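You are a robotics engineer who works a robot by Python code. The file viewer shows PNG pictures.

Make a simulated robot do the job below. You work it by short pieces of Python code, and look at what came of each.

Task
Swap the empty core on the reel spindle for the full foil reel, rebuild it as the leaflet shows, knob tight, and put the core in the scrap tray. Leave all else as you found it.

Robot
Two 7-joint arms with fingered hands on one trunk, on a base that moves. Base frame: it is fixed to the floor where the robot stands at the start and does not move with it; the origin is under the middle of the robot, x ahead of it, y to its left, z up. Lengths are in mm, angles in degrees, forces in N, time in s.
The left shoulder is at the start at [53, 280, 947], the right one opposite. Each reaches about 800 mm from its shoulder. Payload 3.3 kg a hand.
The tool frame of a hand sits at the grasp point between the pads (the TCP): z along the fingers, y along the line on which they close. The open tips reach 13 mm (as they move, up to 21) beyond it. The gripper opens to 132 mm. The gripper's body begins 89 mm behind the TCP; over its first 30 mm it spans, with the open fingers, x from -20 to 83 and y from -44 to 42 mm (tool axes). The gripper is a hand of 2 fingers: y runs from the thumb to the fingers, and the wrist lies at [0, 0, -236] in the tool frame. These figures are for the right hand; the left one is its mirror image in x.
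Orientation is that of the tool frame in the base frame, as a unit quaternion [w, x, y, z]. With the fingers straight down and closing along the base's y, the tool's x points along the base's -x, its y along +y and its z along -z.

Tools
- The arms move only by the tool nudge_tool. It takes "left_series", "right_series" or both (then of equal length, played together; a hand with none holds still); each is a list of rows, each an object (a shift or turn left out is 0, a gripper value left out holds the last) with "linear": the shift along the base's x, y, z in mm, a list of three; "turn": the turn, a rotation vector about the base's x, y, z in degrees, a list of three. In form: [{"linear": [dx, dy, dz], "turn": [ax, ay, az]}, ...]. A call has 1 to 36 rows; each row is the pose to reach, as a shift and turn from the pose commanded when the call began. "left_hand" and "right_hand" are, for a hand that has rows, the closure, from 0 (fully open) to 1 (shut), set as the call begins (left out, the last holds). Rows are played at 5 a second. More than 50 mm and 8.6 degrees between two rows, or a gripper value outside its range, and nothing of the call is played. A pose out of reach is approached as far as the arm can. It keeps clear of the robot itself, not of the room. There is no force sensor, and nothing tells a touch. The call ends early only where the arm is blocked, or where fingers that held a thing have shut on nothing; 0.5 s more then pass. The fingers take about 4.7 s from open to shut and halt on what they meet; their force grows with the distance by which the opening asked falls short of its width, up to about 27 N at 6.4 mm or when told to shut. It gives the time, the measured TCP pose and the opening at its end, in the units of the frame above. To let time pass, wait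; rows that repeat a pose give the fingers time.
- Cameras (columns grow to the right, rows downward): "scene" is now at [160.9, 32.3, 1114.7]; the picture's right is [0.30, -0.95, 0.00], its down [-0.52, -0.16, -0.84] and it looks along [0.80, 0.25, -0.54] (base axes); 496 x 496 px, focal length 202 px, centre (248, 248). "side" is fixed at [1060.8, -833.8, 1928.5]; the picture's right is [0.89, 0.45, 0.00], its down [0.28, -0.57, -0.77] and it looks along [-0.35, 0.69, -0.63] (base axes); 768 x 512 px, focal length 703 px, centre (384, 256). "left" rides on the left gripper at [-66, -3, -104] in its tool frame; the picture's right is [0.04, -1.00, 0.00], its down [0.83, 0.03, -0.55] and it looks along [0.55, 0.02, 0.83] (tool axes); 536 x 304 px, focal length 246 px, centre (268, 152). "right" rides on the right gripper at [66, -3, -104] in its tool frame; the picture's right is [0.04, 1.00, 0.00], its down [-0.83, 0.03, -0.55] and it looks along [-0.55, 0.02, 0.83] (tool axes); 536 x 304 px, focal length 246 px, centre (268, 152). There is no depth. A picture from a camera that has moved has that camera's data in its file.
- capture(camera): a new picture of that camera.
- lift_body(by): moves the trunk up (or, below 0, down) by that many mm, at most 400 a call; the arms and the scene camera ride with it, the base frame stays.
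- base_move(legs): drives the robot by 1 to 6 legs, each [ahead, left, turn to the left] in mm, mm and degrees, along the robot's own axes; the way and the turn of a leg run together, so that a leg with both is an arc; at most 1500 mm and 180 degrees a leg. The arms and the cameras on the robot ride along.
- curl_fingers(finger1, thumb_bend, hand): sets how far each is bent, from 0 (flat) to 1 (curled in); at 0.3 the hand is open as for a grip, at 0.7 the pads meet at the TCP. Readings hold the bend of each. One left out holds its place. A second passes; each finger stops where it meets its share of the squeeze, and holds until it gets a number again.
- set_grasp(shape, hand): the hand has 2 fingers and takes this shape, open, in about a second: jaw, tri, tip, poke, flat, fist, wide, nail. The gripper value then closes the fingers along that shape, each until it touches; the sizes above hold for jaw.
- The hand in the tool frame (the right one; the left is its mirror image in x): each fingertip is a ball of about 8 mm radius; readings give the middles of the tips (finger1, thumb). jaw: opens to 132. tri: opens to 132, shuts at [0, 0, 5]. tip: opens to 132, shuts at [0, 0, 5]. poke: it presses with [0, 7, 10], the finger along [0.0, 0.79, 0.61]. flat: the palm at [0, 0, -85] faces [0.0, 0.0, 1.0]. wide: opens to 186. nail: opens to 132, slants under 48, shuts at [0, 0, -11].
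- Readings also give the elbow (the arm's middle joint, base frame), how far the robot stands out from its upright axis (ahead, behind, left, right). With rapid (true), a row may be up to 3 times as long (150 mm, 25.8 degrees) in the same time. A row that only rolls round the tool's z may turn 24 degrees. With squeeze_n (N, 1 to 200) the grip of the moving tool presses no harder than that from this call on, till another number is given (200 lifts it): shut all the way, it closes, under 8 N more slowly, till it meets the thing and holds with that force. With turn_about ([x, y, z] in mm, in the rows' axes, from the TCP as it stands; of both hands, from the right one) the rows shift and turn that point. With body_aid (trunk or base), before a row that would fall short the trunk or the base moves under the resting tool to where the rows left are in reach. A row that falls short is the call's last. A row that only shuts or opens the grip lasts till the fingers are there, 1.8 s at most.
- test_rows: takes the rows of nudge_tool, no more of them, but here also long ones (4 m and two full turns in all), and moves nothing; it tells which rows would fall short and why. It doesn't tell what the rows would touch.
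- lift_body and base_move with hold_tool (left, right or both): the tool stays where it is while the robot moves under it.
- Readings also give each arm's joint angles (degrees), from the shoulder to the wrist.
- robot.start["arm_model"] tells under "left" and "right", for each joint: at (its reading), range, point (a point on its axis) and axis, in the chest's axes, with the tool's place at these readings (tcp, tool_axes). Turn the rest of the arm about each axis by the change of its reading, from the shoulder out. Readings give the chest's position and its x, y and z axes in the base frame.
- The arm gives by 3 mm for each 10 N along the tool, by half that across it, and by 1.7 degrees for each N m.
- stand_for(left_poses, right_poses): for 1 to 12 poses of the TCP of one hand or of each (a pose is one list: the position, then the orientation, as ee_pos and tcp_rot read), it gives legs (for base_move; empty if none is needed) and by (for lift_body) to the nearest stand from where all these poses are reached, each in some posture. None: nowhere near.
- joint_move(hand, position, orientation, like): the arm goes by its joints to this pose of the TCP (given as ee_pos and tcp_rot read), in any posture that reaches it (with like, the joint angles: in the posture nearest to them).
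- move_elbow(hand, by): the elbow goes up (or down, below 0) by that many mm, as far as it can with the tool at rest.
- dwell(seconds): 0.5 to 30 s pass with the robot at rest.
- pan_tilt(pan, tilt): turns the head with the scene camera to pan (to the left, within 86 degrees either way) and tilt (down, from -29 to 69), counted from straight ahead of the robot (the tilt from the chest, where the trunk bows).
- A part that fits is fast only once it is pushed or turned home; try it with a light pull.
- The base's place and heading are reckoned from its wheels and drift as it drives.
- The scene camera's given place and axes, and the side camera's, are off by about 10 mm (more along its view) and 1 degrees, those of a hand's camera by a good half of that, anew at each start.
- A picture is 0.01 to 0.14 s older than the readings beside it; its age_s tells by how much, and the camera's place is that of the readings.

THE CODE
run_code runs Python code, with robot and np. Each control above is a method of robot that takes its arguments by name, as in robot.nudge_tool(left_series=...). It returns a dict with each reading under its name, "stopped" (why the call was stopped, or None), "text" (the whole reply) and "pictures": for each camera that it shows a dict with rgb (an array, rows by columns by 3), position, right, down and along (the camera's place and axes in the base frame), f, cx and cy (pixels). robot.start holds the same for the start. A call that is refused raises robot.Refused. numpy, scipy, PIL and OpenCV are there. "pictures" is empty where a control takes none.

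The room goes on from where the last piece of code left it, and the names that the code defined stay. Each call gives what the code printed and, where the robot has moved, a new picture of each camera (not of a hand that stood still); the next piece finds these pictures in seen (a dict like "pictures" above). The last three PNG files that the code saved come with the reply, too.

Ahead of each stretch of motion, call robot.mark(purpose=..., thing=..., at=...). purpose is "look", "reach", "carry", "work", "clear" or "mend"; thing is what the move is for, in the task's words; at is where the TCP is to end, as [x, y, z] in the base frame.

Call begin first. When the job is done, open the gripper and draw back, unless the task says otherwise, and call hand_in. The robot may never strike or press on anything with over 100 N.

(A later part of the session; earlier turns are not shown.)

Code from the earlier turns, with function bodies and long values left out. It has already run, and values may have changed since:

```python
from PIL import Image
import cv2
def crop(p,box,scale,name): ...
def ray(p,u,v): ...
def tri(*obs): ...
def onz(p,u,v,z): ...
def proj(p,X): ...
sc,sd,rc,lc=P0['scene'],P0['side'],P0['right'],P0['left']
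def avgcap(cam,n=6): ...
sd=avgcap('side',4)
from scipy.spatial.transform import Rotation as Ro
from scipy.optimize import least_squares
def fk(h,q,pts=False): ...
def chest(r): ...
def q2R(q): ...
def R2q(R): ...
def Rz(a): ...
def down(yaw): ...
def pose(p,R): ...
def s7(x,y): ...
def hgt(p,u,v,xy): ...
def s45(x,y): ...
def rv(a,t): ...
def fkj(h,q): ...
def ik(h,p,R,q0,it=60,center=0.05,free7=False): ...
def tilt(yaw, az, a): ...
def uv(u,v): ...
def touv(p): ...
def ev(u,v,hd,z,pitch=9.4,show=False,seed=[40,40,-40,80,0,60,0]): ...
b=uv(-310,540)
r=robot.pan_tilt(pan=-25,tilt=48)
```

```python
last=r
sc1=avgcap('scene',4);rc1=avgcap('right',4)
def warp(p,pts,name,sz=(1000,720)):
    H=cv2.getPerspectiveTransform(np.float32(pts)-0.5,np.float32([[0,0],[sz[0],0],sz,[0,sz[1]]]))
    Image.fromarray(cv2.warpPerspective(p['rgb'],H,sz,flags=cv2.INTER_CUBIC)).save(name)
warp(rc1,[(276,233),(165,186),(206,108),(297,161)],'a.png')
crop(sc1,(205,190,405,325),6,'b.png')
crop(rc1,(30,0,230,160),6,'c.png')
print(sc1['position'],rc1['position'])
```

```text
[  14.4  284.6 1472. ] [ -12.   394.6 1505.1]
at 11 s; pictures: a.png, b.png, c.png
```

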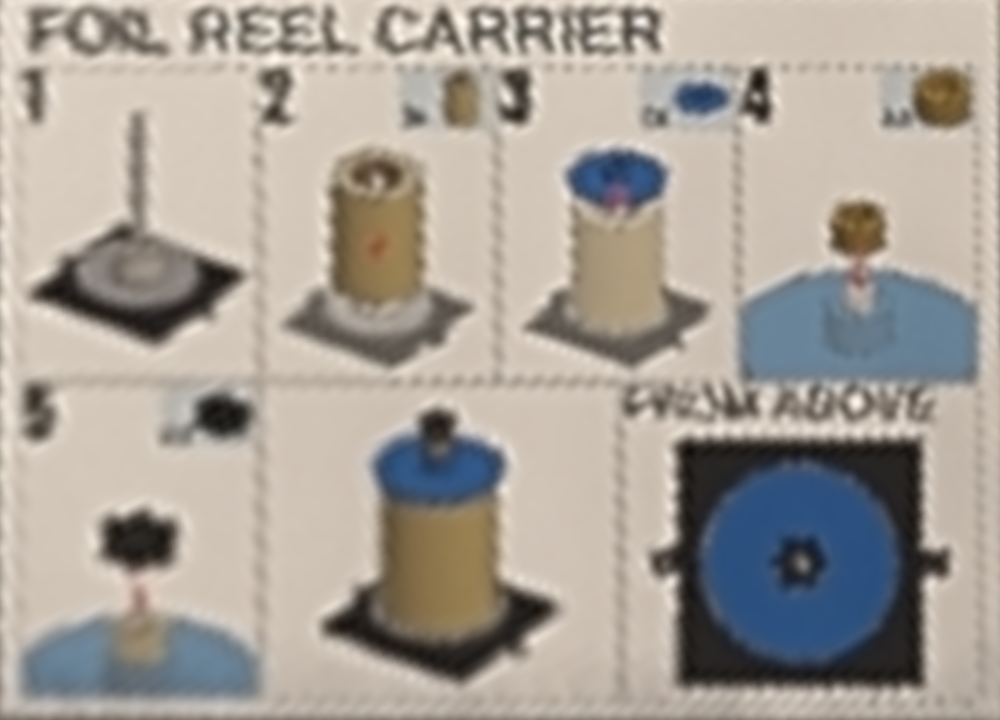

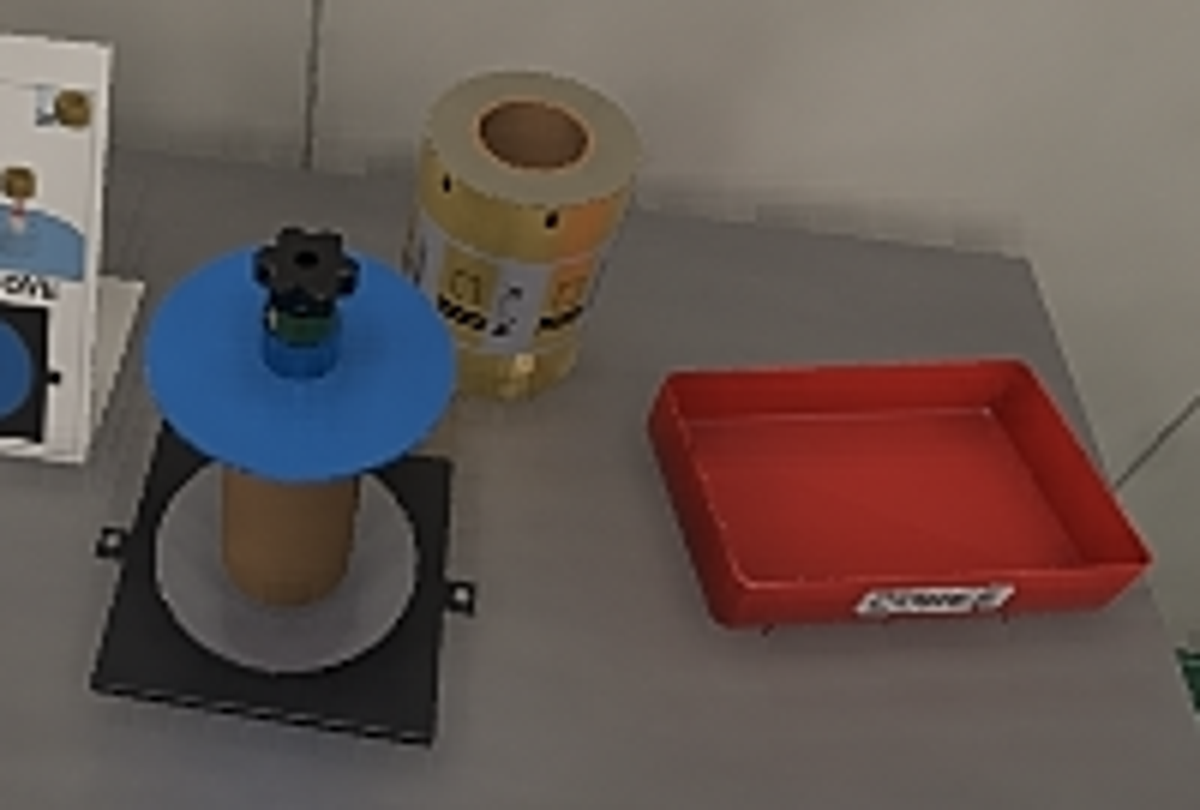

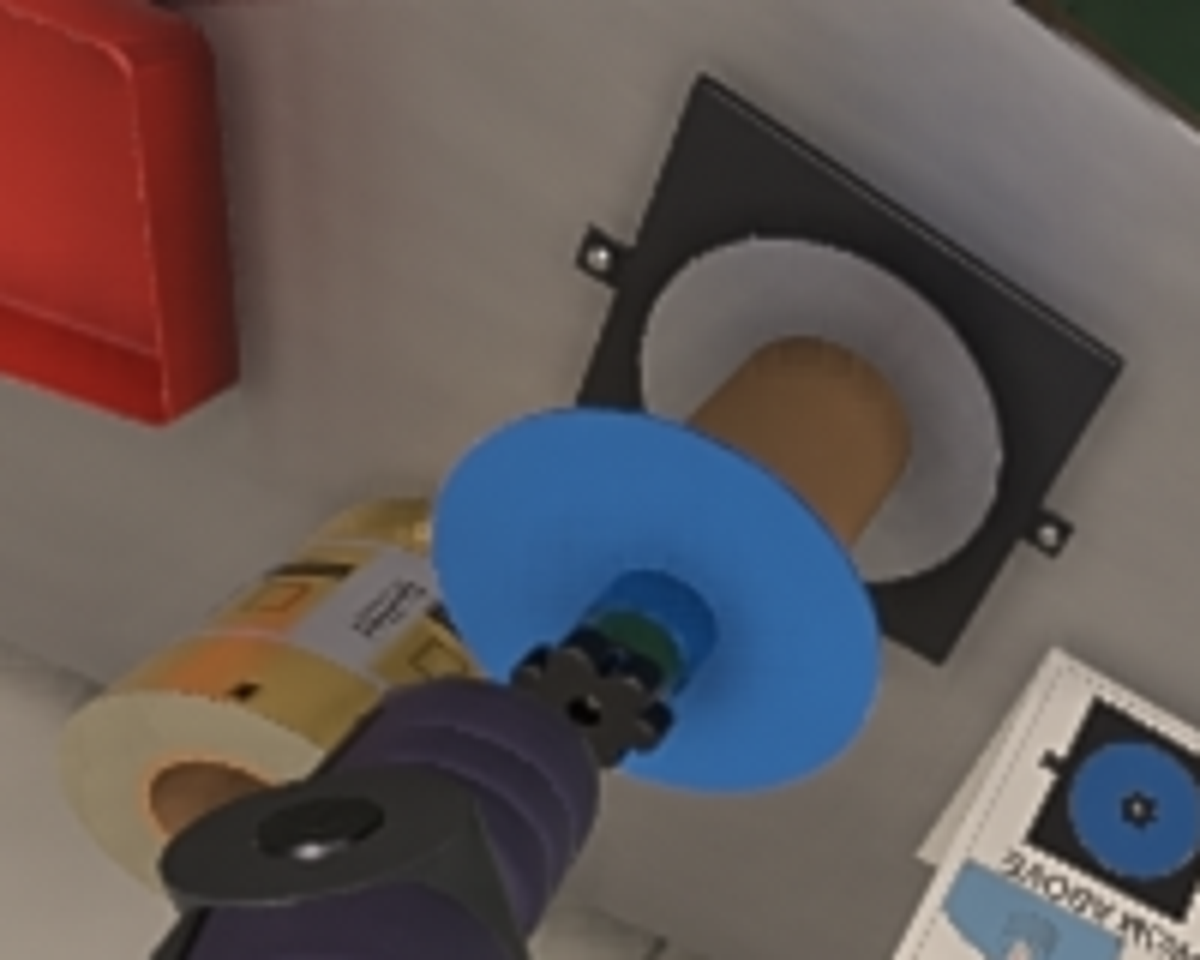

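```python
print(tri((sc1,205+308/6,190+259/6),(rc1,30+586/6,710/6),(sd,*s7(327,122))))
print(tri((sc1,205+533/6,190+134/6),(sd,*s45(747,762))))
def ikw(p,R,q0,r=None,**k):
    cc,Cc=chest(r or last);return ik('right',Cc.T@(np.array(p,float)-cc),Cc.T@R,q0,**k)
for p,y in [([400,467,1030],-50),([400,467,1100],-50),([370,450,1160],60),([400,467,1130],90),([400,467,975],0)]:
    for s in([116,20,-118,83,-70,18,114],[40,80,-90,80,-70,-40,0],last['right_joint angles'],[90,60,-90,80,-80,0,0],[0,90,0,80,0,-90,0]):
        q,e,m=ikw(p,down(y),s,free7=True,it=120);cc,Cc=chest(last);print(p,y,q.round(),round(e,1),round(m),(cc+Cc@fkj('right',q)[2][3]).round())
```

```text
(array([ 402.5,  474.2, 1046.4]), [10.8, 4.3, 9.7])
(array([686.6, 453.7, 939.3]), [9.4, 9.4])
[400, 467, 1030] -50 [ 107.   20. -124.   77.  -66.   22.  162.] 0.0 18 [ 393.  268. 1395.]
[400, 467, 1030] -50 [ 106.   20. -121.   76.  -69.   20.  161.] 0.0 15 [ 395.  267. 1390.]
[400, 467, 1030] -50 [  85.    5. -147.    2.   76.  115.  -92.] 102.7 0 [ 344.  318. 1277.]
[400, 467, 1030] -50 [ 104.   21. -117.   75.  -72.   18.  159.] 0.1 12 [ 398.  267. 1382.]
[400, 467, 1030] -50 [  88.  -20.  147.  143.  -84. -113.  -44.] 239.2 0 [ 261.  363. 1294.]
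[400, 467, 1100] -50 [ 118.   18. -127.   78.  -68.   31.  162.] 0.0 16 [ 379.  259. 1445.]
[400, 467, 1100] -50 [ 117.   19. -126.   77.  -70.   30.  162.] 0.0 14 [ 380.  259. 1442.]
[400, 467, 1100] -50 [  86.    2. -147.    2.   74.  115.  -95.] 103.7 0 [ 332.  328. 1281.]
[400, 467, 1100] -50 [ 116.   19. -123.   77.  -72.   29.  160.] 0.1 12 [ 383.  259. 1437.]
[400, 467, 1100] -50 [  96.  -23.  147.  144.  -84. -115.  -43.] 246.7 0 [ 248.  369. 1332.]
[370, 450, 1160] 60 [ 130.   18. -129.   88.  -67.   38.   60.] 0.0 17 [ 362.  235. 1495.]
[370, 450, 1160] 60 [ 129.   19. -128.   88.  -68.   38.   59.] 0.0 16 [ 364.  235. 1493.]
[370, 450, 1160] 60 [ 132.   17. -133.   89.  -63.   40. -298.] 0.0 14 [ 356.  234. 1502.]
[370, 450, 1160] 60 [ 129.   19. -128.   87.  -69.   38.   59.] 0.0 15 [ 364.  236. 1493.]
[370, 450, 1160] 60 [ 109.  -23.  147.  144.  -84. -115. -162.] 298.4 0 [ 244.  362. 1393.]
[400, 467, 1130] 90 [ 123.   17. -131.   78.  -67.   37.   23.] 0.0 16 [ 367.  256. 1468.]
[400, 467, 1130] 90 [ 122.   17. -129.   77.  -69.   36.   22.] 0.0 15 [ 369.  256. 1464.]
[400, 467, 1130] 90 [ 125.   16. -134.   79.  -63.   39. -335.] 0.0 13 [ 363.  255. 1473.]
[400, 467, 1130] 90 [ 122.   17. -129.   77.  -70.   36.   21.] 0.0 14 [ 370.  256. 1463.]
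[400, 467, 1130] 90 [ -66.  134.   28.  144.   84. -112.  -85.] 322.6 0 [ 455.  140. 1390.]
[400, 467, 975] 0 [  99.   19. -123.   73.  -63.   17.  111.] 0.0 21 [ 395.  276. 1357.]
[400, 467, 975] 0 [  97.   20. -119.   72.  -66.   15.  109.] 0.0 18 [ 397.  274. 1350.]
[400, 467, 975] 0 [  78.    9. -147.    2.   84.  115. -138.] 106.5 0 [ 356.  300. 1245.]
[400, 467, 975] 0 [  95.   21. -114.   70.  -71.   11.  106.] 0.0 13 [ 399.  272. 1340.]
[400, 467, 975] 0 [  25.  -23.   38.   89.  -84. -109.   17.] 68.3 0 [ 171.  253. 1088.]
at 11 s; pictures: none, as the robot has not moved
```

```python
robot.mark(purpose='reach',thing='knob',at=[401,469,1035])
last=robot.joint_move(hand='right',position=[380,450,1150],orientation=R2q(down(70)),like=[128,18,-129,86,-67,38,48])
def st(r=None):
    r=r or last
    R=q2R(r['right_tcp_rot'])
    print('t',r['time_s'],'stop',r['stopped'],'pos',r['right_ee_pos'],'yaw',round(np.degrees(np.arctan2(-R[0,1],R[1,1])),1),'z',R[:,2].round(3),'w',r['right_width'],'tips',r['right_fingertips'],'q',r['right_joint angles'],'chest',r['chest position'])
st()
rc2=avgcap('right',4)
crop(rc2,(0,0,536,304),2.5,'a.png')
```

```text
t 15.4 stop None pos [379.8, 449.7, 1149.9] yaw 70.0 z [-0.003 -0.002 -1.   ] w 131.9 tips [[-0.2, 74.0, 5.1], [-0.2, -74.0, 4.5]] q [127.4, 20.3, -126.8, 87.2, -69.5, 35.5, 47.6] chest [-65.3, 229.9, 1329.4]
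at 15 s; pictures: scene, right, side, a.png
```

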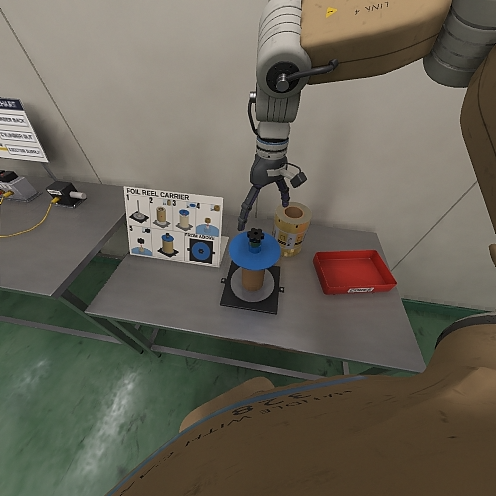

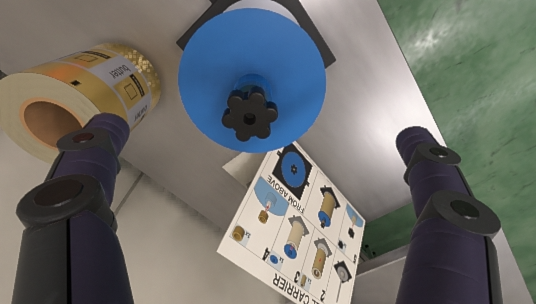

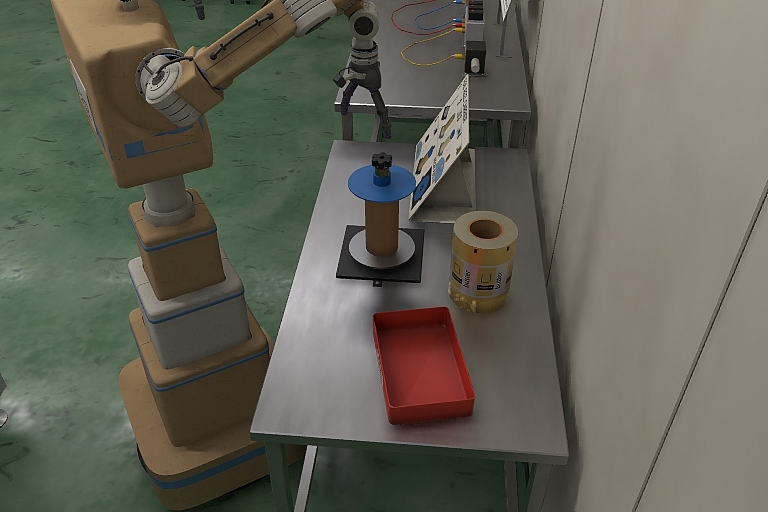

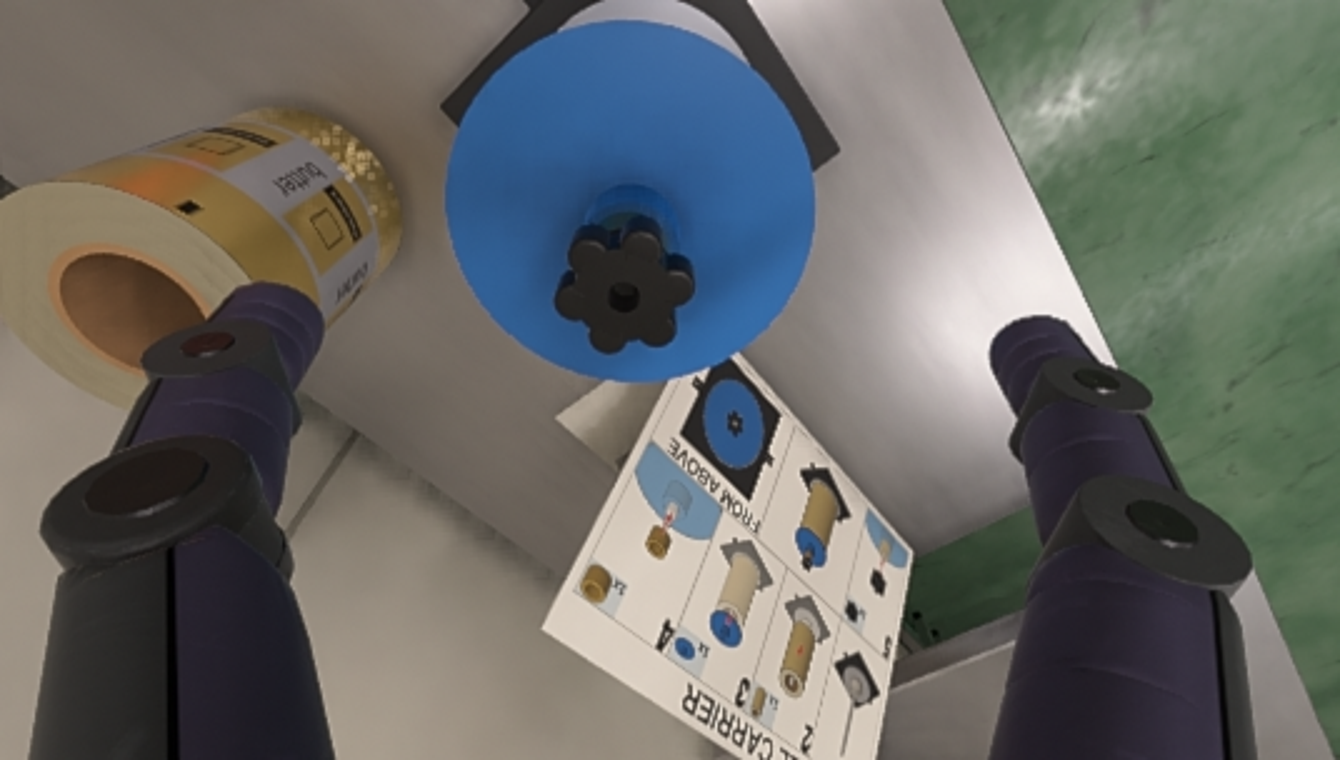

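```python
rc2['r']=last;rc1['r']=r
c0=onz(rc2,625/2.5,295/2.5,1043);print(c0)
for p in [(588,256),(643,249),(677,287),(657,330),(608,336),(573,302)]:
    x=onz(rc2,p[0]/2.5,p[1]/2.5,1043)-c0;print(np.degrees(np.arctan2(x[1],x[0])).round(1),np.linalg.norm(x).round(1))
src=np.float32([(542,628),(733,354),(914,553),(848,614)])/2.5-0.5
H=cv2.getPerspectiveTransform(src,np.float32([(1200,0),(1200,860),(0,860),(270,480)]))
src=np.float32([(542,628),(733,354),(914,553),(862,880)])/2.5-0.5
H=cv2.getPerspectiveTransform(src,np.float32([(1200,0),(1200,860),(0,860),(0,0)]))
Image.fromarray(cv2.warpPerspective(rc2['rgb'],H,(1200,860),flags=cv2.INTER_CUBIC)).save('a.png')
def cropg(p,box,scale,name,g=0.6):
    q=dict(p);q['rgb']=(255*(p['rgb']/255.)**g);crop(q,box,scale,name)
cropg(rc2,(205,60,295,150),10,'b.png')
```

```text
[ 408.1  477.5 1043. ]
-68.4 20.1
-129.6 19.6
171.6 19.9
110.7 19.2
49.9 19.2
-9.5 20.1
at 15 s; pictures: a.png, b.png
```

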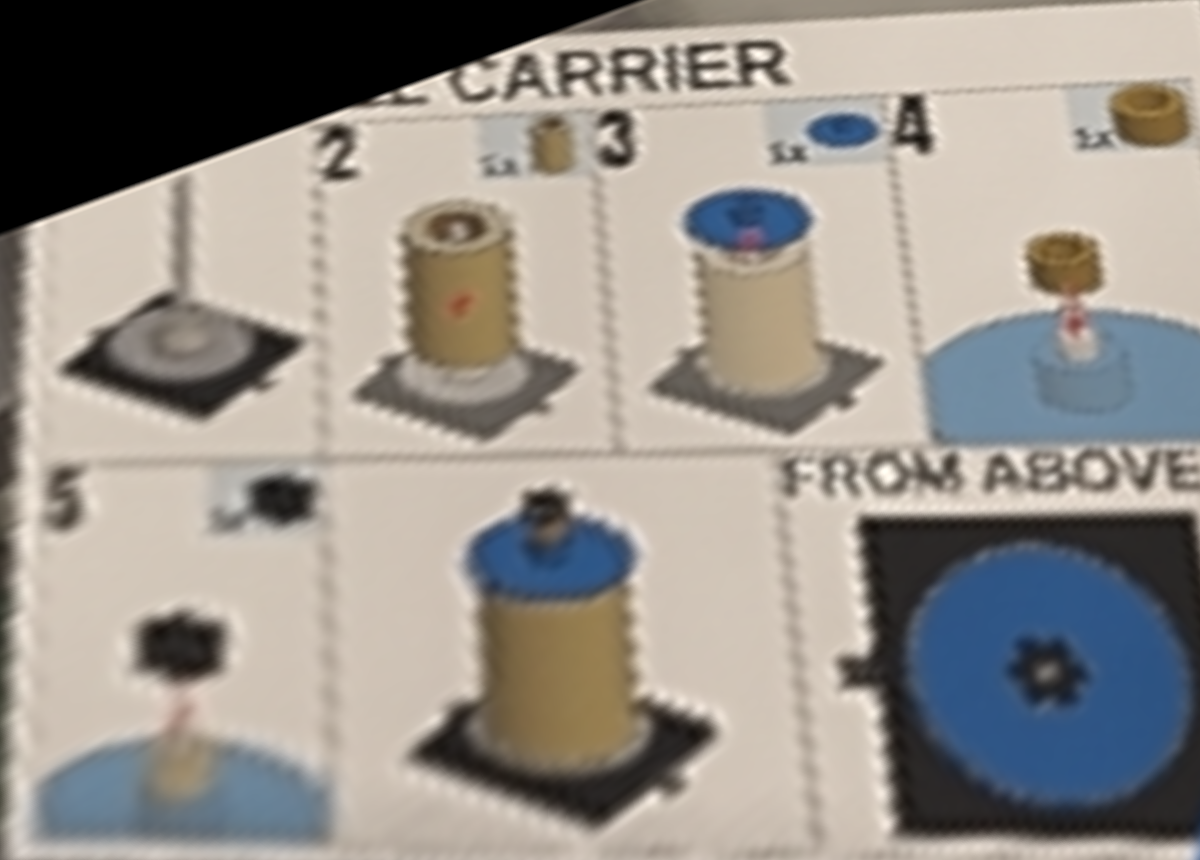

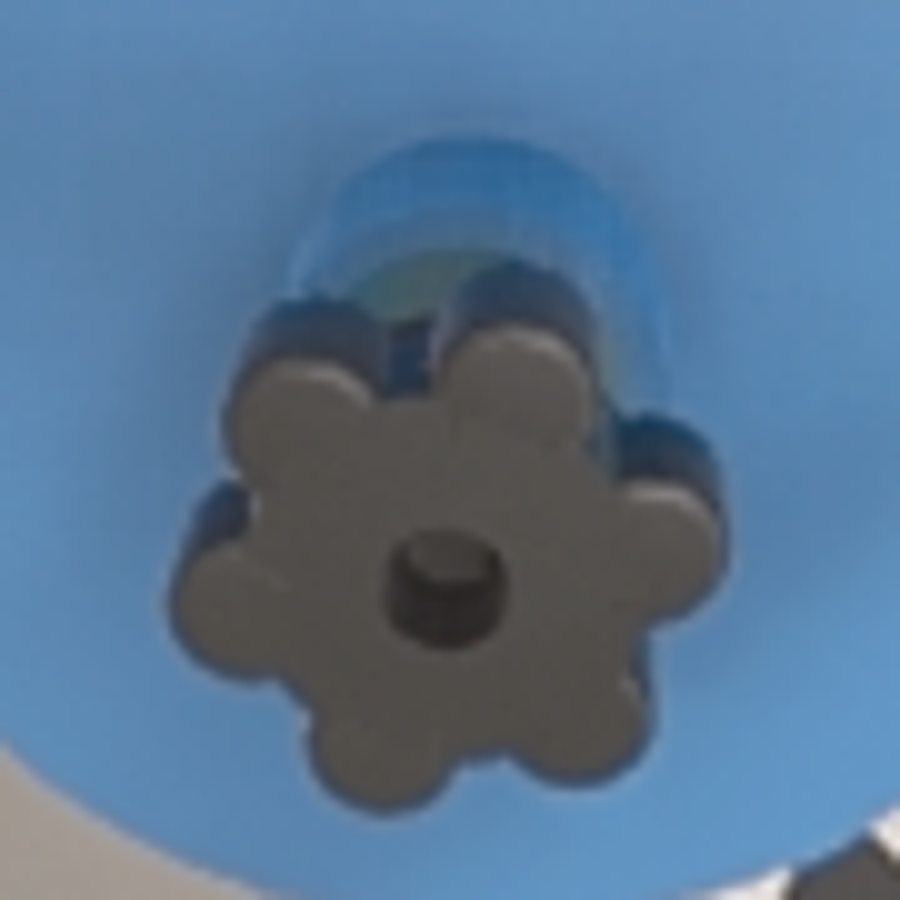

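```python
cmd={'p':np.array([380,450,1150.]),'R':down(70)}
def mkrows(wps,step=40,ang=8,roll=20):
    """wps: list of (p,R) or (p,R,step); R may be a number = further yaw in degrees"""
    p0,R0=cmd['p'],cmd['R'];p,R=p0.copy(),R0.copy();out=[]
    for w in wps:
        p1=p if w[0] is None else np.array(w[0],float)
        if w[1] is None: v=np.zeros(3)
        elif np.isscalar(w[1]): v=np.array([0,0,np.radians(w[1])])
        else: v=Ro.from_matrix(w[1]@R.T).as_rotvec()
        a=np.degrees(np.linalg.norm(v));s=w[2] if len(w)>2 else step
        isroll=a>0 and abs(v@R[:,2])/np.linalg.norm(v)>0.99999
        n=int(max(1,np.ceil(np.linalg.norm(p1-p)/s-1e-6),np.ceil(a/(w[3] if len(w)>3 else roll if isroll else ang)-1e-6)))
        for i in range(1,n+1): out.append((p+(p1-p)*i/n,Ro.from_rotvec(v*i/n).as_matrix()@R))
        p,R=out[-1]
    return out
def torows(out): return [{'linear':[float(x) for x in p-cmd['p']],'turn':[float(x) for x in Ro.from_matrix(R@cmd['R'].T).as_rotvec(degrees=True)]} for p,R in out]
def play(out,hand=None,**k):
    global last
    if hand is not None:k['right_hand']=hand
    last=robot.nudge_tool(right_series=torows(out),**k)
    cmd['p'],cmd['R']=out[-1]
    st()
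    if last['stopped']: print(last['text'])
    return last
def go(wps,hand=None,step=40,ang=8,roll=20,**k): return play(mkrows(wps,step,ang,roll),hand,**k)
def test(wps,**k): print(robot.test_rows(right_series=torows(mkrows(wps,**k)))['text'])
def snap(n=4):
    p=avgcap('right',n);p['r']=last;p['cmd']=(cmd['p'].copy(),cmd['R'].copy());return p
go([([405,473,1085],down(-9.5))],hand=0.38,roll=8)
rc3=snap();print(last['text'])
cropg(rc3,(200,50,330,180),7,'b.png')
```

```text
t 17.7 stop None pos [404.8, 472.5, 1084.3] yaw -9.6 z [-0.002 -0.004 -1.   ] w 82.1 tips [[-0.3, 47.8, 6.4], [-0.2, -50.1, 5.0]] q [112.7, 19.2, -120.9, 74.1, -73.6, 26.6, 118.1] chest [-65.1, 230.8, 1328.9]
time_s: 17.7
left_ee_pos: [-126.9, 503.4, 1320.2]
left_tcp_rot: [0.007, -0.467, 0.884, -0.002]
left_width: 131.7
left_shape: jaw
left_bend: [0.3, 0.3]
left_fingertips: [[0.1, 74.2, 4.8], [0.3, -75.0, 5.2]]
left_joint angles: [-16.7, 146.4, 83.4, 127.5, -74.0, 67.8, -78.8]
left_elbow: [-357.4, 544.5, 1575.4]
right_ee_pos: [404.8, 472.5, 1084.3]
right_tcp_rot: [-0.001, 0.084, 0.996, -0.002]
right_width: 82.1
right_shape: jaw
right_bend: [0.45, 0.46]
right_fingertips: [[-0.3, 47.8, 6.4], [-0.2, -50.1, 5.0]]
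right_joint angles: [112.7, 19.2, -120.9, 74.1, -73.6, 26.6, 118.1]
right_elbow: [385.6, 265.0, 1425.2]
right joints allow a turn about the tool's z of: [60.0, -300.0]
trunk travel left (down, up): [-610.0, 150.0]
robot x, y, heading: [-68.5, 227.3, 55.5]
stands out: [541.0, 294.0, 479.0, 429.0]
chest position: [-65.1, 230.8, 1328.9]
chest axes: [[0.5659, 0.8244, -0.0075], [-0.8245, 0.5659, -0.0001], [0.0041, 0.0063, 1.0]]
head pan, tilt: [-25.0, 48.1]
at 18 s; pictures: scene, right, side, b.png
```

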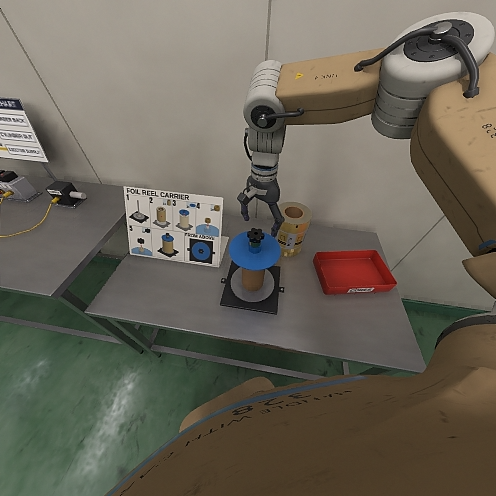

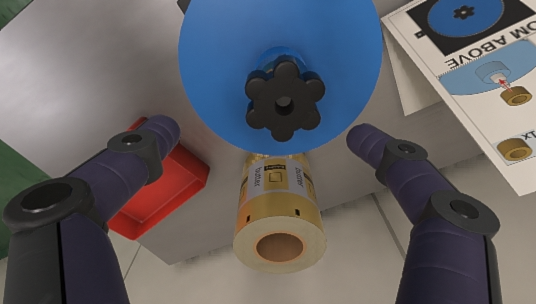

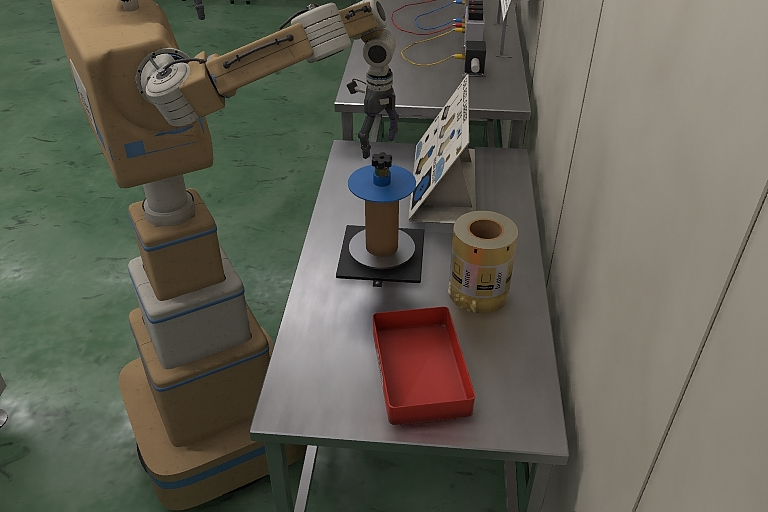

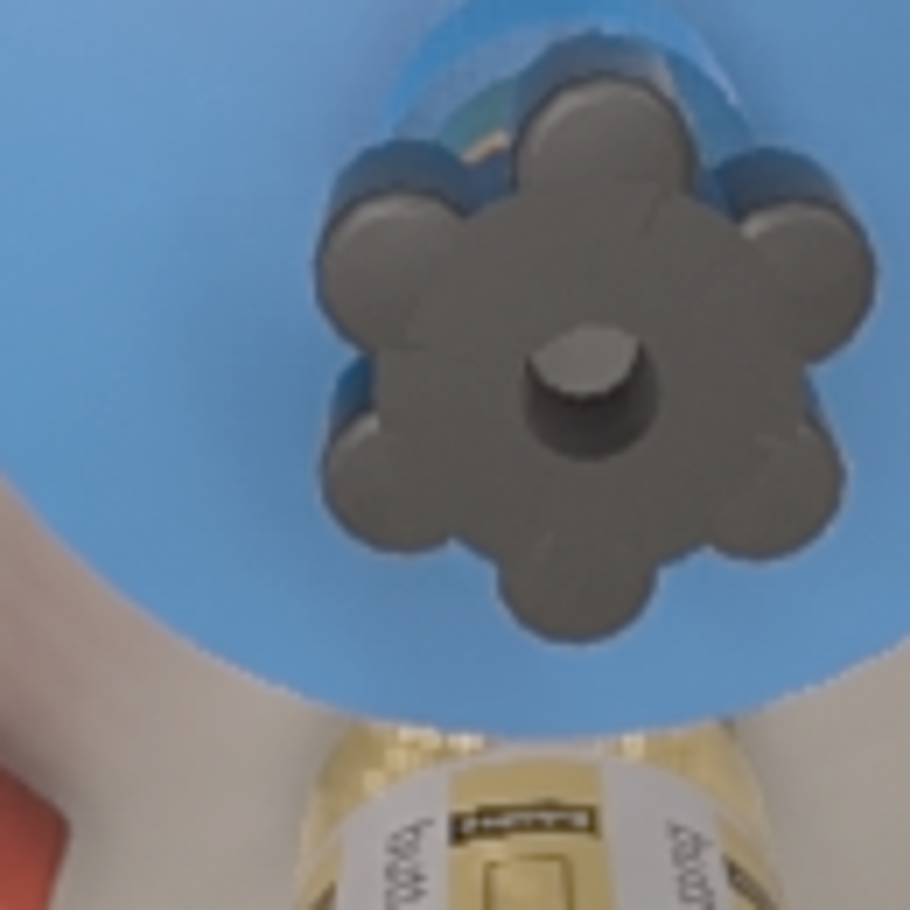

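```python
print(tri((rc2,205+44.7,60+59.0),(rc3,200+592/7,50+391/7)))
print(tri((rc2,205+44.7,60+59.0),(rc3,200+592/7,50+391/7),(rc1,30+586/6,710/6)))
def grid(items,name,w=24,s=12,g=0.7,cols=5):
    from PIL import ImageDraw
    rows=(len(items)+cols-1)//cols;W=Image.new('RGB',(cols*w*s,rows*w*s))
    for i,(p,u,v) in enumerate(items):
        x0,y0=int(round(u))-w//2,int(round(v))-w//2
        im=Image.fromarray((255*(p['rgb']/255.)**g).astype(np.uint8)).crop((x0,y0,x0+w,y0+w)).resize((w*s,w*s),Image.BICUBIC)
        d=ImageDraw.Draw(im);x,y=(u-x0)*s,(v-y0)*s
        d.ellipse((x-2,y-2,x+2,y+2),fill=(0,255,0));d.text((2,2),f'{i}: {u:.1f},{v:.1f}',fill=(255,255,0));d.rectangle((0,0,w*s-1,w*s-1),outline=(255,255,255))
        W.paste(im,((i%cols)*w*s,(i//cols)*w*s))
    W.save(name)
grid([(rc1,206,108),(rc2,293.2,141.6),(rc1,183,142.7),(rc2,222,167.5),(rc3,405,116),(rc1,165,186),(rc2,217,251.2),(rc3,519,196),(rc1,219.5,134.7),(rc2,293.5,169.3),(rc3,464,12.5),(rc1,186.7,110.5),(rc1,217,61),(rc2,335.6,60.8),(rc2,176,42.5)],'a.png')
crop(rc3,(0,0,536,304),2.5,'b.png')
```

```text
(array([ 410.9,  484.6, 1027.3]), [1.4, 1.4])
(array([ 407.4,  478.1, 1042. ]), [1.6, 6.8, 6.6])
at 18 s; pictures: a.png, b.png
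```

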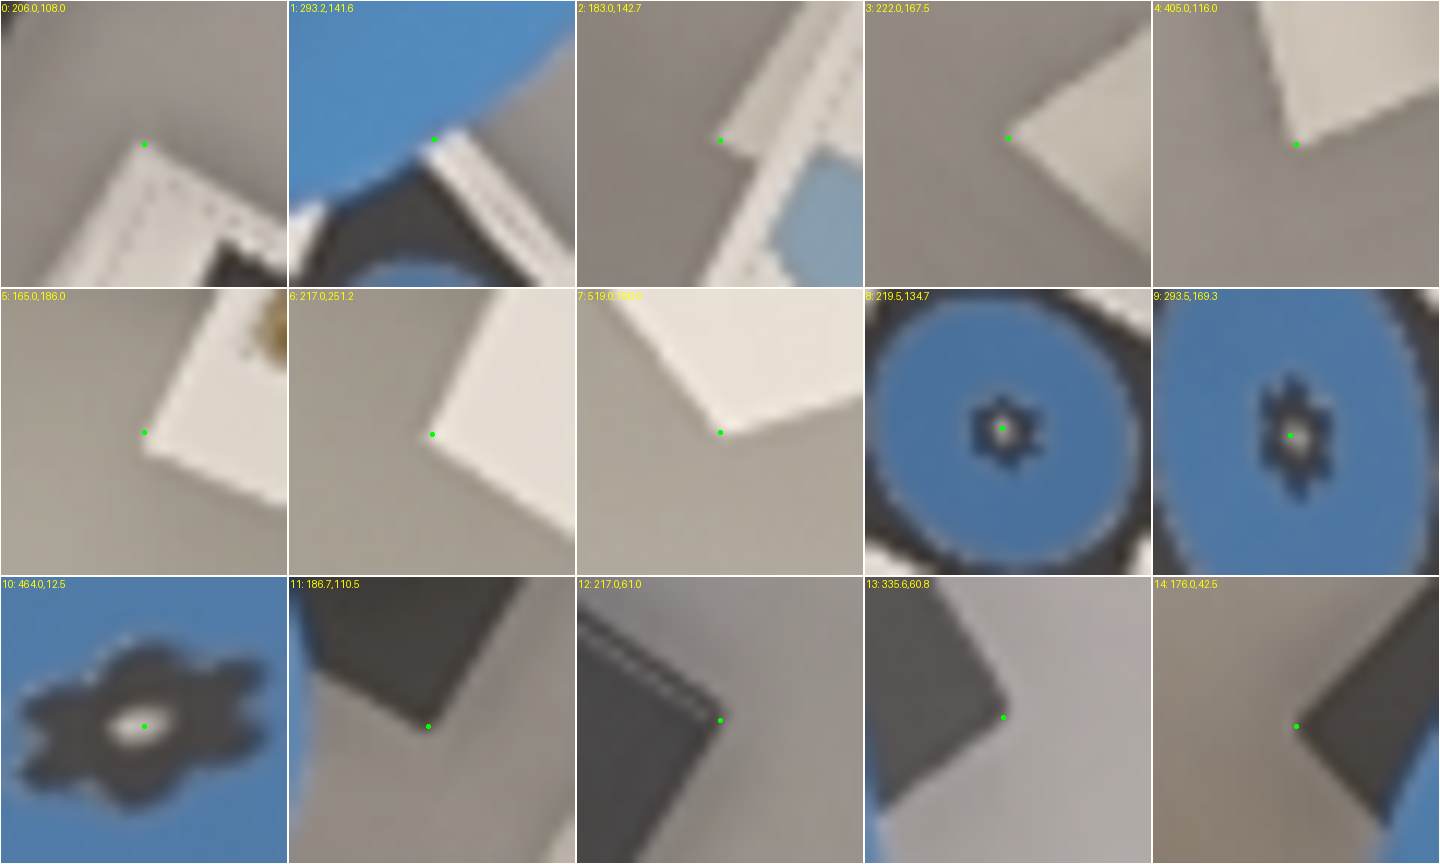

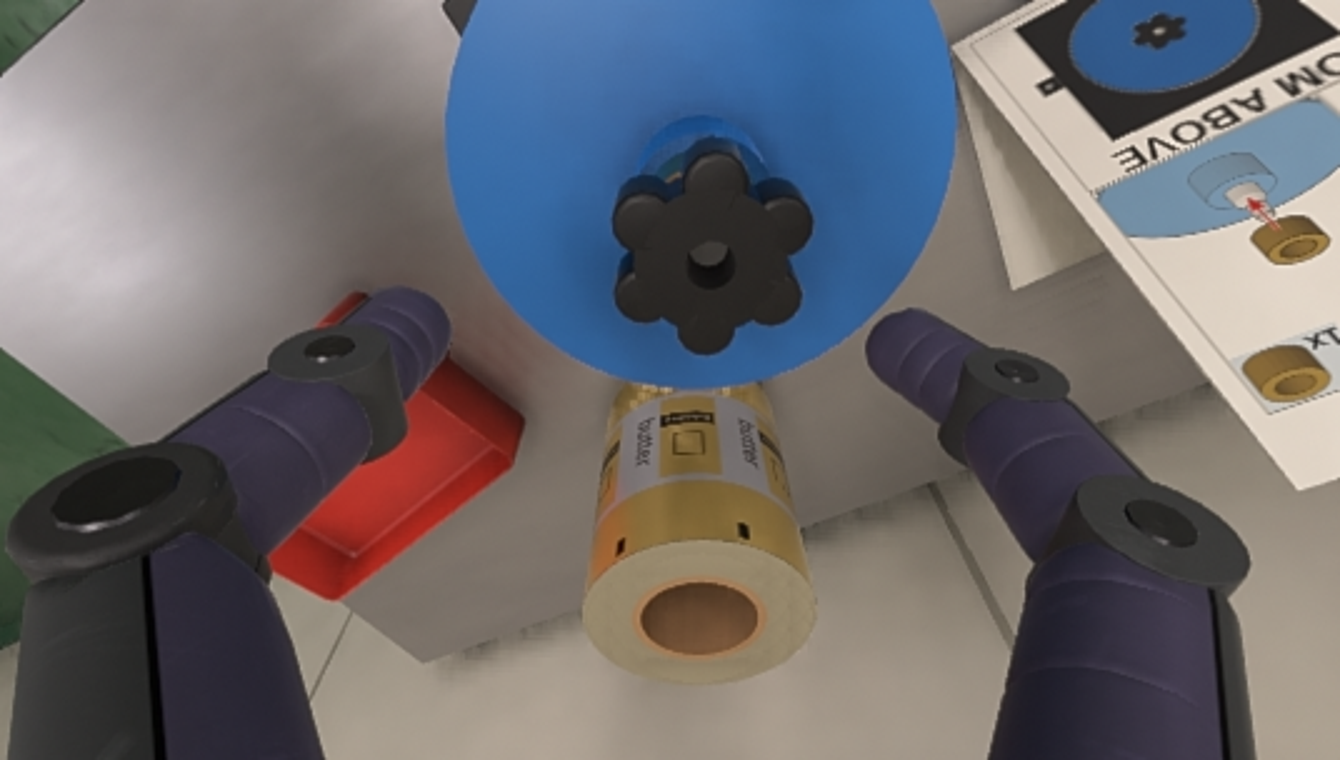

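```python
from scipy.ndimage import map_coordinates,gaussian_filter1d
def corr(p,m,e=None):
    B=np.stack([p['right'],p['down'],p['along']],1);u_,_,v_=np.linalg.svd(B);B=u_@v_
    if e is not None:m=m+e
    q=dict(p);q['position']=p['position']+B@m[:3];B2=B@Ro.from_rotvec(np.radians(m[3:6])).as_matrix()
    q['right'],q['down'],q['along']=B2.T;return q
def circ(c,r,a): a=np.radians(a);return np.array(c)+r*np.stack([np.cos(a),np.sin(a),0*a],-1)
def edges(p,c,r,w=3,a=np.arange(0,360,6.),thr=4):
    x=proj(p,circ(c,r,a));t=proj(p,circ(c,r,a+0.5))-x;n=np.stack([t[:,1],-t[:,0]],1);n/=np.linalg.norm(n,axis=1)[:,None]
    s=np.arange(-w,w+.01,0.1);out=[];im=p['rgb'].astype(float);h,W=im.shape[:2]
    for xi,ni in zip(x,n):
        if not(w+1<xi[0]<W-w-1 and w+1<xi[1]<h-w-1):continue
        P=xi+s[:,None]*ni-0.5
        pr=np.stack([map_coordinates(im[...,k],[P[:,1],P[:,0]],order=1) for k in range(3)],1)
        g=np.linalg.norm(gaussian_filter1d(pr,5,axis=0,order=1,mode='nearest'),axis=1)*10;i=g.argmax()
        if g[i]>thr and 3<i<len(s)-4: out.append(xi+s[i]*ni)
    return np.array(out).reshape(-1,2)
def backz(p,E,z):
    E=np.asarray(E,float);d=p['along']+np.outer((E[:,0]-p['cx'])/p['f'],p['right'])+np.outer((E[:,1]-p['cy'])/p['f'],p['down'])
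    return p['position']+d*((z-p['position'][2])/d[:,2])[:,None]
def cres(p,E,c,r):
    X=backz(p,E,c[2])-c;a=np.degrees(np.arctan2(X[:,1],X[:,0]));x=proj(p,circ(c,r,a));t=proj(p,circ(c,r,a+.5))-x
    return ((E-x)[:,0]*t[:,1]-(E-x)[:,1]*t[:,0])/np.linalg.norm(t,axis=1)
def fitc(p,E,z):
    X=backz(p,E,z);s=np.linalg.lstsq(np.c_[2*X[:,:2],np.ones(len(X))],(X[:,:2]**2).sum(1),rcond=None)[0]
    x0=[s[0],s[1],np.sqrt(s[2]+s[0]**2+s[1]**2)]
    x=least_squares(lambda x:cres(p,np.asarray(E,float),np.array([x[0],x[1],z]),x[2]),x0,loss='cauchy',f_scale=0.4).x
    return np.array([x[0],x[1],z]),x[2]
def findc(p,pts,z,w=2.5,**k):
    c,r=fitc(p,pts,z)
    for ww in(w,1.5):
        E=edges(p,c,r,ww,**k);c,r=fitc(p,E,z)
    E=E[abs(cres(p,E,c,r))<0.5];return E
A=np.array
CO=[('disc',rc1,findc(rc1,A([(433,540),(590,408),(880,640),(740,793),(760,455)])/6+[30,0],965)),
('disc',rc2,findc(rc2,A([(446,200),(630,20),(816,200),(630,382),(750,65)])/2.5,965)),
('disc',rc3,findc(rc3,A([(445,130),(700,390),(957,130),(475,10),(935,10)])/2.5,965)),
('hole',rc2,findc(rc2,A([(385,590),(447,530),(509,590),(447,650)])/10+[205,60],1035,w=1.5,a=np.arange(-20,160,12.))),
('hole',rc3,findc(rc3,A([(524,395),(592,324),(659,395),(592,460)])/7+[200,50],1035,w=1.5,a=np.arange(-100,80,12.),thr=2)),
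('reel',rc3,findc(rc3,A([(583,610),(700,540),(818,612),(700,684)])/2.5,935,w=1.5,thr=3)),
('reel',rc2,findc(rc2,A([(60,181),(170,212),(245,278),(120,405),(30,330),(2,200)])/2.5,935,thr=3)),
('reelin',rc3,findc(rc3,A([(640,618),(700,582),(759,618),(700,655)])/2.5,935,w=1.5)),
('reelin',rc2,findc(rc2,A([(60,285),(100,253),(165,277),(200,312),(130,362),(82,332)])/2.5,935,w=1.5)),
('reel',rc1,findc(rc1,A([(60,755),(150,692),(260,712),(322,748),(140,875)])/6+[30,0],935,w=1.5,thr=3))]
print([(n,len(E)) for n,p,E in CO])
PO=[('foot',rc1,182.6,142.7),('foot',rc2,221.5,167),('foot',rc3,404.7,116.3),('top',rc1,164.6,187.6),('top',rc2,216.3,251.4),('top',rc3,519.2,196.5),('dot',rc1,219.5,134.9),('dot',rc2,294,169.4),('dot',rc3,463.6,12.4),('pl',rc1,186.7,111.2),('pl',rc2,336.2,60.8),('hole',rc1,30+586/6,710/6),('hole',rc2,249.7,119),('hole',rc3,200+592/7,50+392/7)]
TIP=[(rc2,[-0.2,74,5.1],1033/2.5,355/2.5),(rc3,[-0.3,47.8,6.4],908/2.5,348/2.5)]
G={'disc':[408,480,960,84],'hole':[408,480,1035,6],'reel':[686,455,935,74],'reelin':[686,455,935,38]}
def ba(verbose=True):
    global MT
    views=[]
    for o in CO+PO:
        if not any(o[1] is v for v in views):views.append(o[1])
    for n in {o[0] for o in PO}:
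        if n not in G:G[n]=list(tri(*[o[1:] for o in PO if o[0]==n])[0])
    names=list(G);idx={};k=6+6*len(views)
    for n in names:idx[n]=slice(k,k+len(G[n]));k+=len(G[n])
    x0=np.r_[np.zeros(6+6*len(views)),np.concatenate([G[n] for n in names])]
    def f(x):
        m=x[:6];R=[m/[4,4,6,.6,.6,.6]];vs={}
        for i,v in enumerate(views):
            e=x[6+6*i:12+6*i];R.append(e/[.3,.3,.3,.08,.08,.08]);vs[id(v)]=corr(v,m,e)
        for n,p,E in CO:g=x[idx[n]];R.append(cres(vs[id(p)],E,g[:3],g[3])/0.3/np.sqrt(max(1,len(E)/10)))
        for n,p,u,v in PO:R.append((proj(vs[id(p)],x[idx[n]][:3])-[u,v])/0.4)
        for p,t,u,v in TIP:R.append((proj(corr(p,m),A(p['r']['right_ee_pos'])+q2R(p['r']['right_tcp_rot'])@t)-[u,v])/3)
        R.append((x[idx['reel']][:3]-x[idx['reelin']][:3])/0.5)
        return np.concatenate(R)
    s=least_squares(f,x0,loss='soft_l1',f_scale=2);sdv=np.sqrt(np.diag(np.linalg.pinv(s.jac.T@s.jac)))
    MT=s.x[:6];print('cost',s.cost,len(s.fun),'mount',MT.round(2),sdv[:6].round(2))
    for n in names:G[n]=list(s.x[idx[n]]);print(n,s.x[idx[n]].round(1),sdv[idx[n]].round(1))
    print('tipres',(s.fun[-3-2*len(TIP):-3]*3).round(1));return s
s=ba()
```

```text
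[('disc', 52), ('disc', 57), ('disc', 43), ('hole', 15), ('hole', 14), ('reel', 57), ('reel', 30), ('reelin', 60), ('reelin', 49), ('reel', 31)]
cost 210.0248519625091 467 mount [-0.23  2.84  6.96 -0.05  0.61 -0.41] [0.47 1.02 1.67 0.09 0.12 0.17]
disc [408.1 483.8 972.   85.1] [0.6 0.5 1.9 0.2]
hole [ 408.2  483.8 1042.4    6.1] [0.5 0.5 1.9 0.1]
reel [694.2 459.2 940.7  74.8] [1.7 1.1 2.4 0.3]
reelin [694.2 459.3 940.7  37.8] [1.7 1.1 2.4 0.2]
foot [585.5 723.4 743.9] [3.  2.8 5.2]
top [ 546.6  708.5 1005.6] [2.  2.1 2.5]
dot [404.  740.2 803.7] [1.5 2.2 3.5]
pl [296.4 498.9 903.7] [0.9 1.  2.8]
tipres [ 4.   0.3 -2.7 -2.8]
at 18 s; pictures: none, as the robot has not moved
```

```python
PO=[o for o in PO if o[0]!='pl']+[('pl',rc1,216.4,61.8),('pl',rc2,335.9,61.2)];del G['pl']
s=ba()
from PIL import ImageDraw
def overlay(p,box,scale,name,circles=(),pts=(),g=0.7):
    im=Image.fromarray((255*(p['rgb']/255.)**g).astype(np.uint8)).crop(box);im=im.resize((int(im.width*scale),int(im.height*scale)),Image.BICUBIC);d=ImageDraw.Draw(im)
    for c,r in circles:
        for x,y in (proj(p,circ(c,r,np.arange(0,360,6.)))-box[:2])*scale:d.ellipse((x-1,y-1,x+1,y+1),fill=(0,255,0))
    for P in pts:
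        x,y=(proj(p,P)-box[:2])*scale;d.ellipse((x-3,y-3,x+3,y+3),fill=(255,0,0))
    im.save(name)
cropg(sd,(362,146,402,192),22,'a.png',0.5)
cropg(sc,(15,150,85,205),16,'b.png',0.5)
overlay(corr(rc3,MT),(200,30,360,160),7,'c.png',[(G['disc'][:3],21.5),(G['disc'][:3],G['disc'][3]),(G['hole'][:3],25),(G['hole'][:3],6),(A(G['hole'][:3])-[0,0,14],6)])
```

```text
cost 24.561937838841878 467 mount [-0.31  2.83  6.86 -0.06  0.64 -0.44] [0.47 1.02 1.66 0.09 0.12 0.17]
disc [408.1 483.8 972.   85.1] [0.6 0.5 1.9 0.2]
hole [ 408.2  483.8 1042.3    6.1] [0.5 0.5 1.9 0.1]
reel [694.2 459.4 940.9  74.8] [1.7 1.1 2.4 0.3]
reelin [694.1 459.6 940.9  37.8] [1.7 1.1 2.4 0.2]
foot [585.2 723.5 744.3] [3.  2.8 5.1]
top [ 546.3  708.5 1005.8] [2.  2.2 2.5]
dot [403.8 740.2 803.8] [1.5 2.2 3.5]
pl [268.  543.9 755.9] [1.1 1.3 3.3]
tipres [ 3.9  0.4 -2.8 -2.7]
at 18 s; pictures: a.png, b.png, c.png
```

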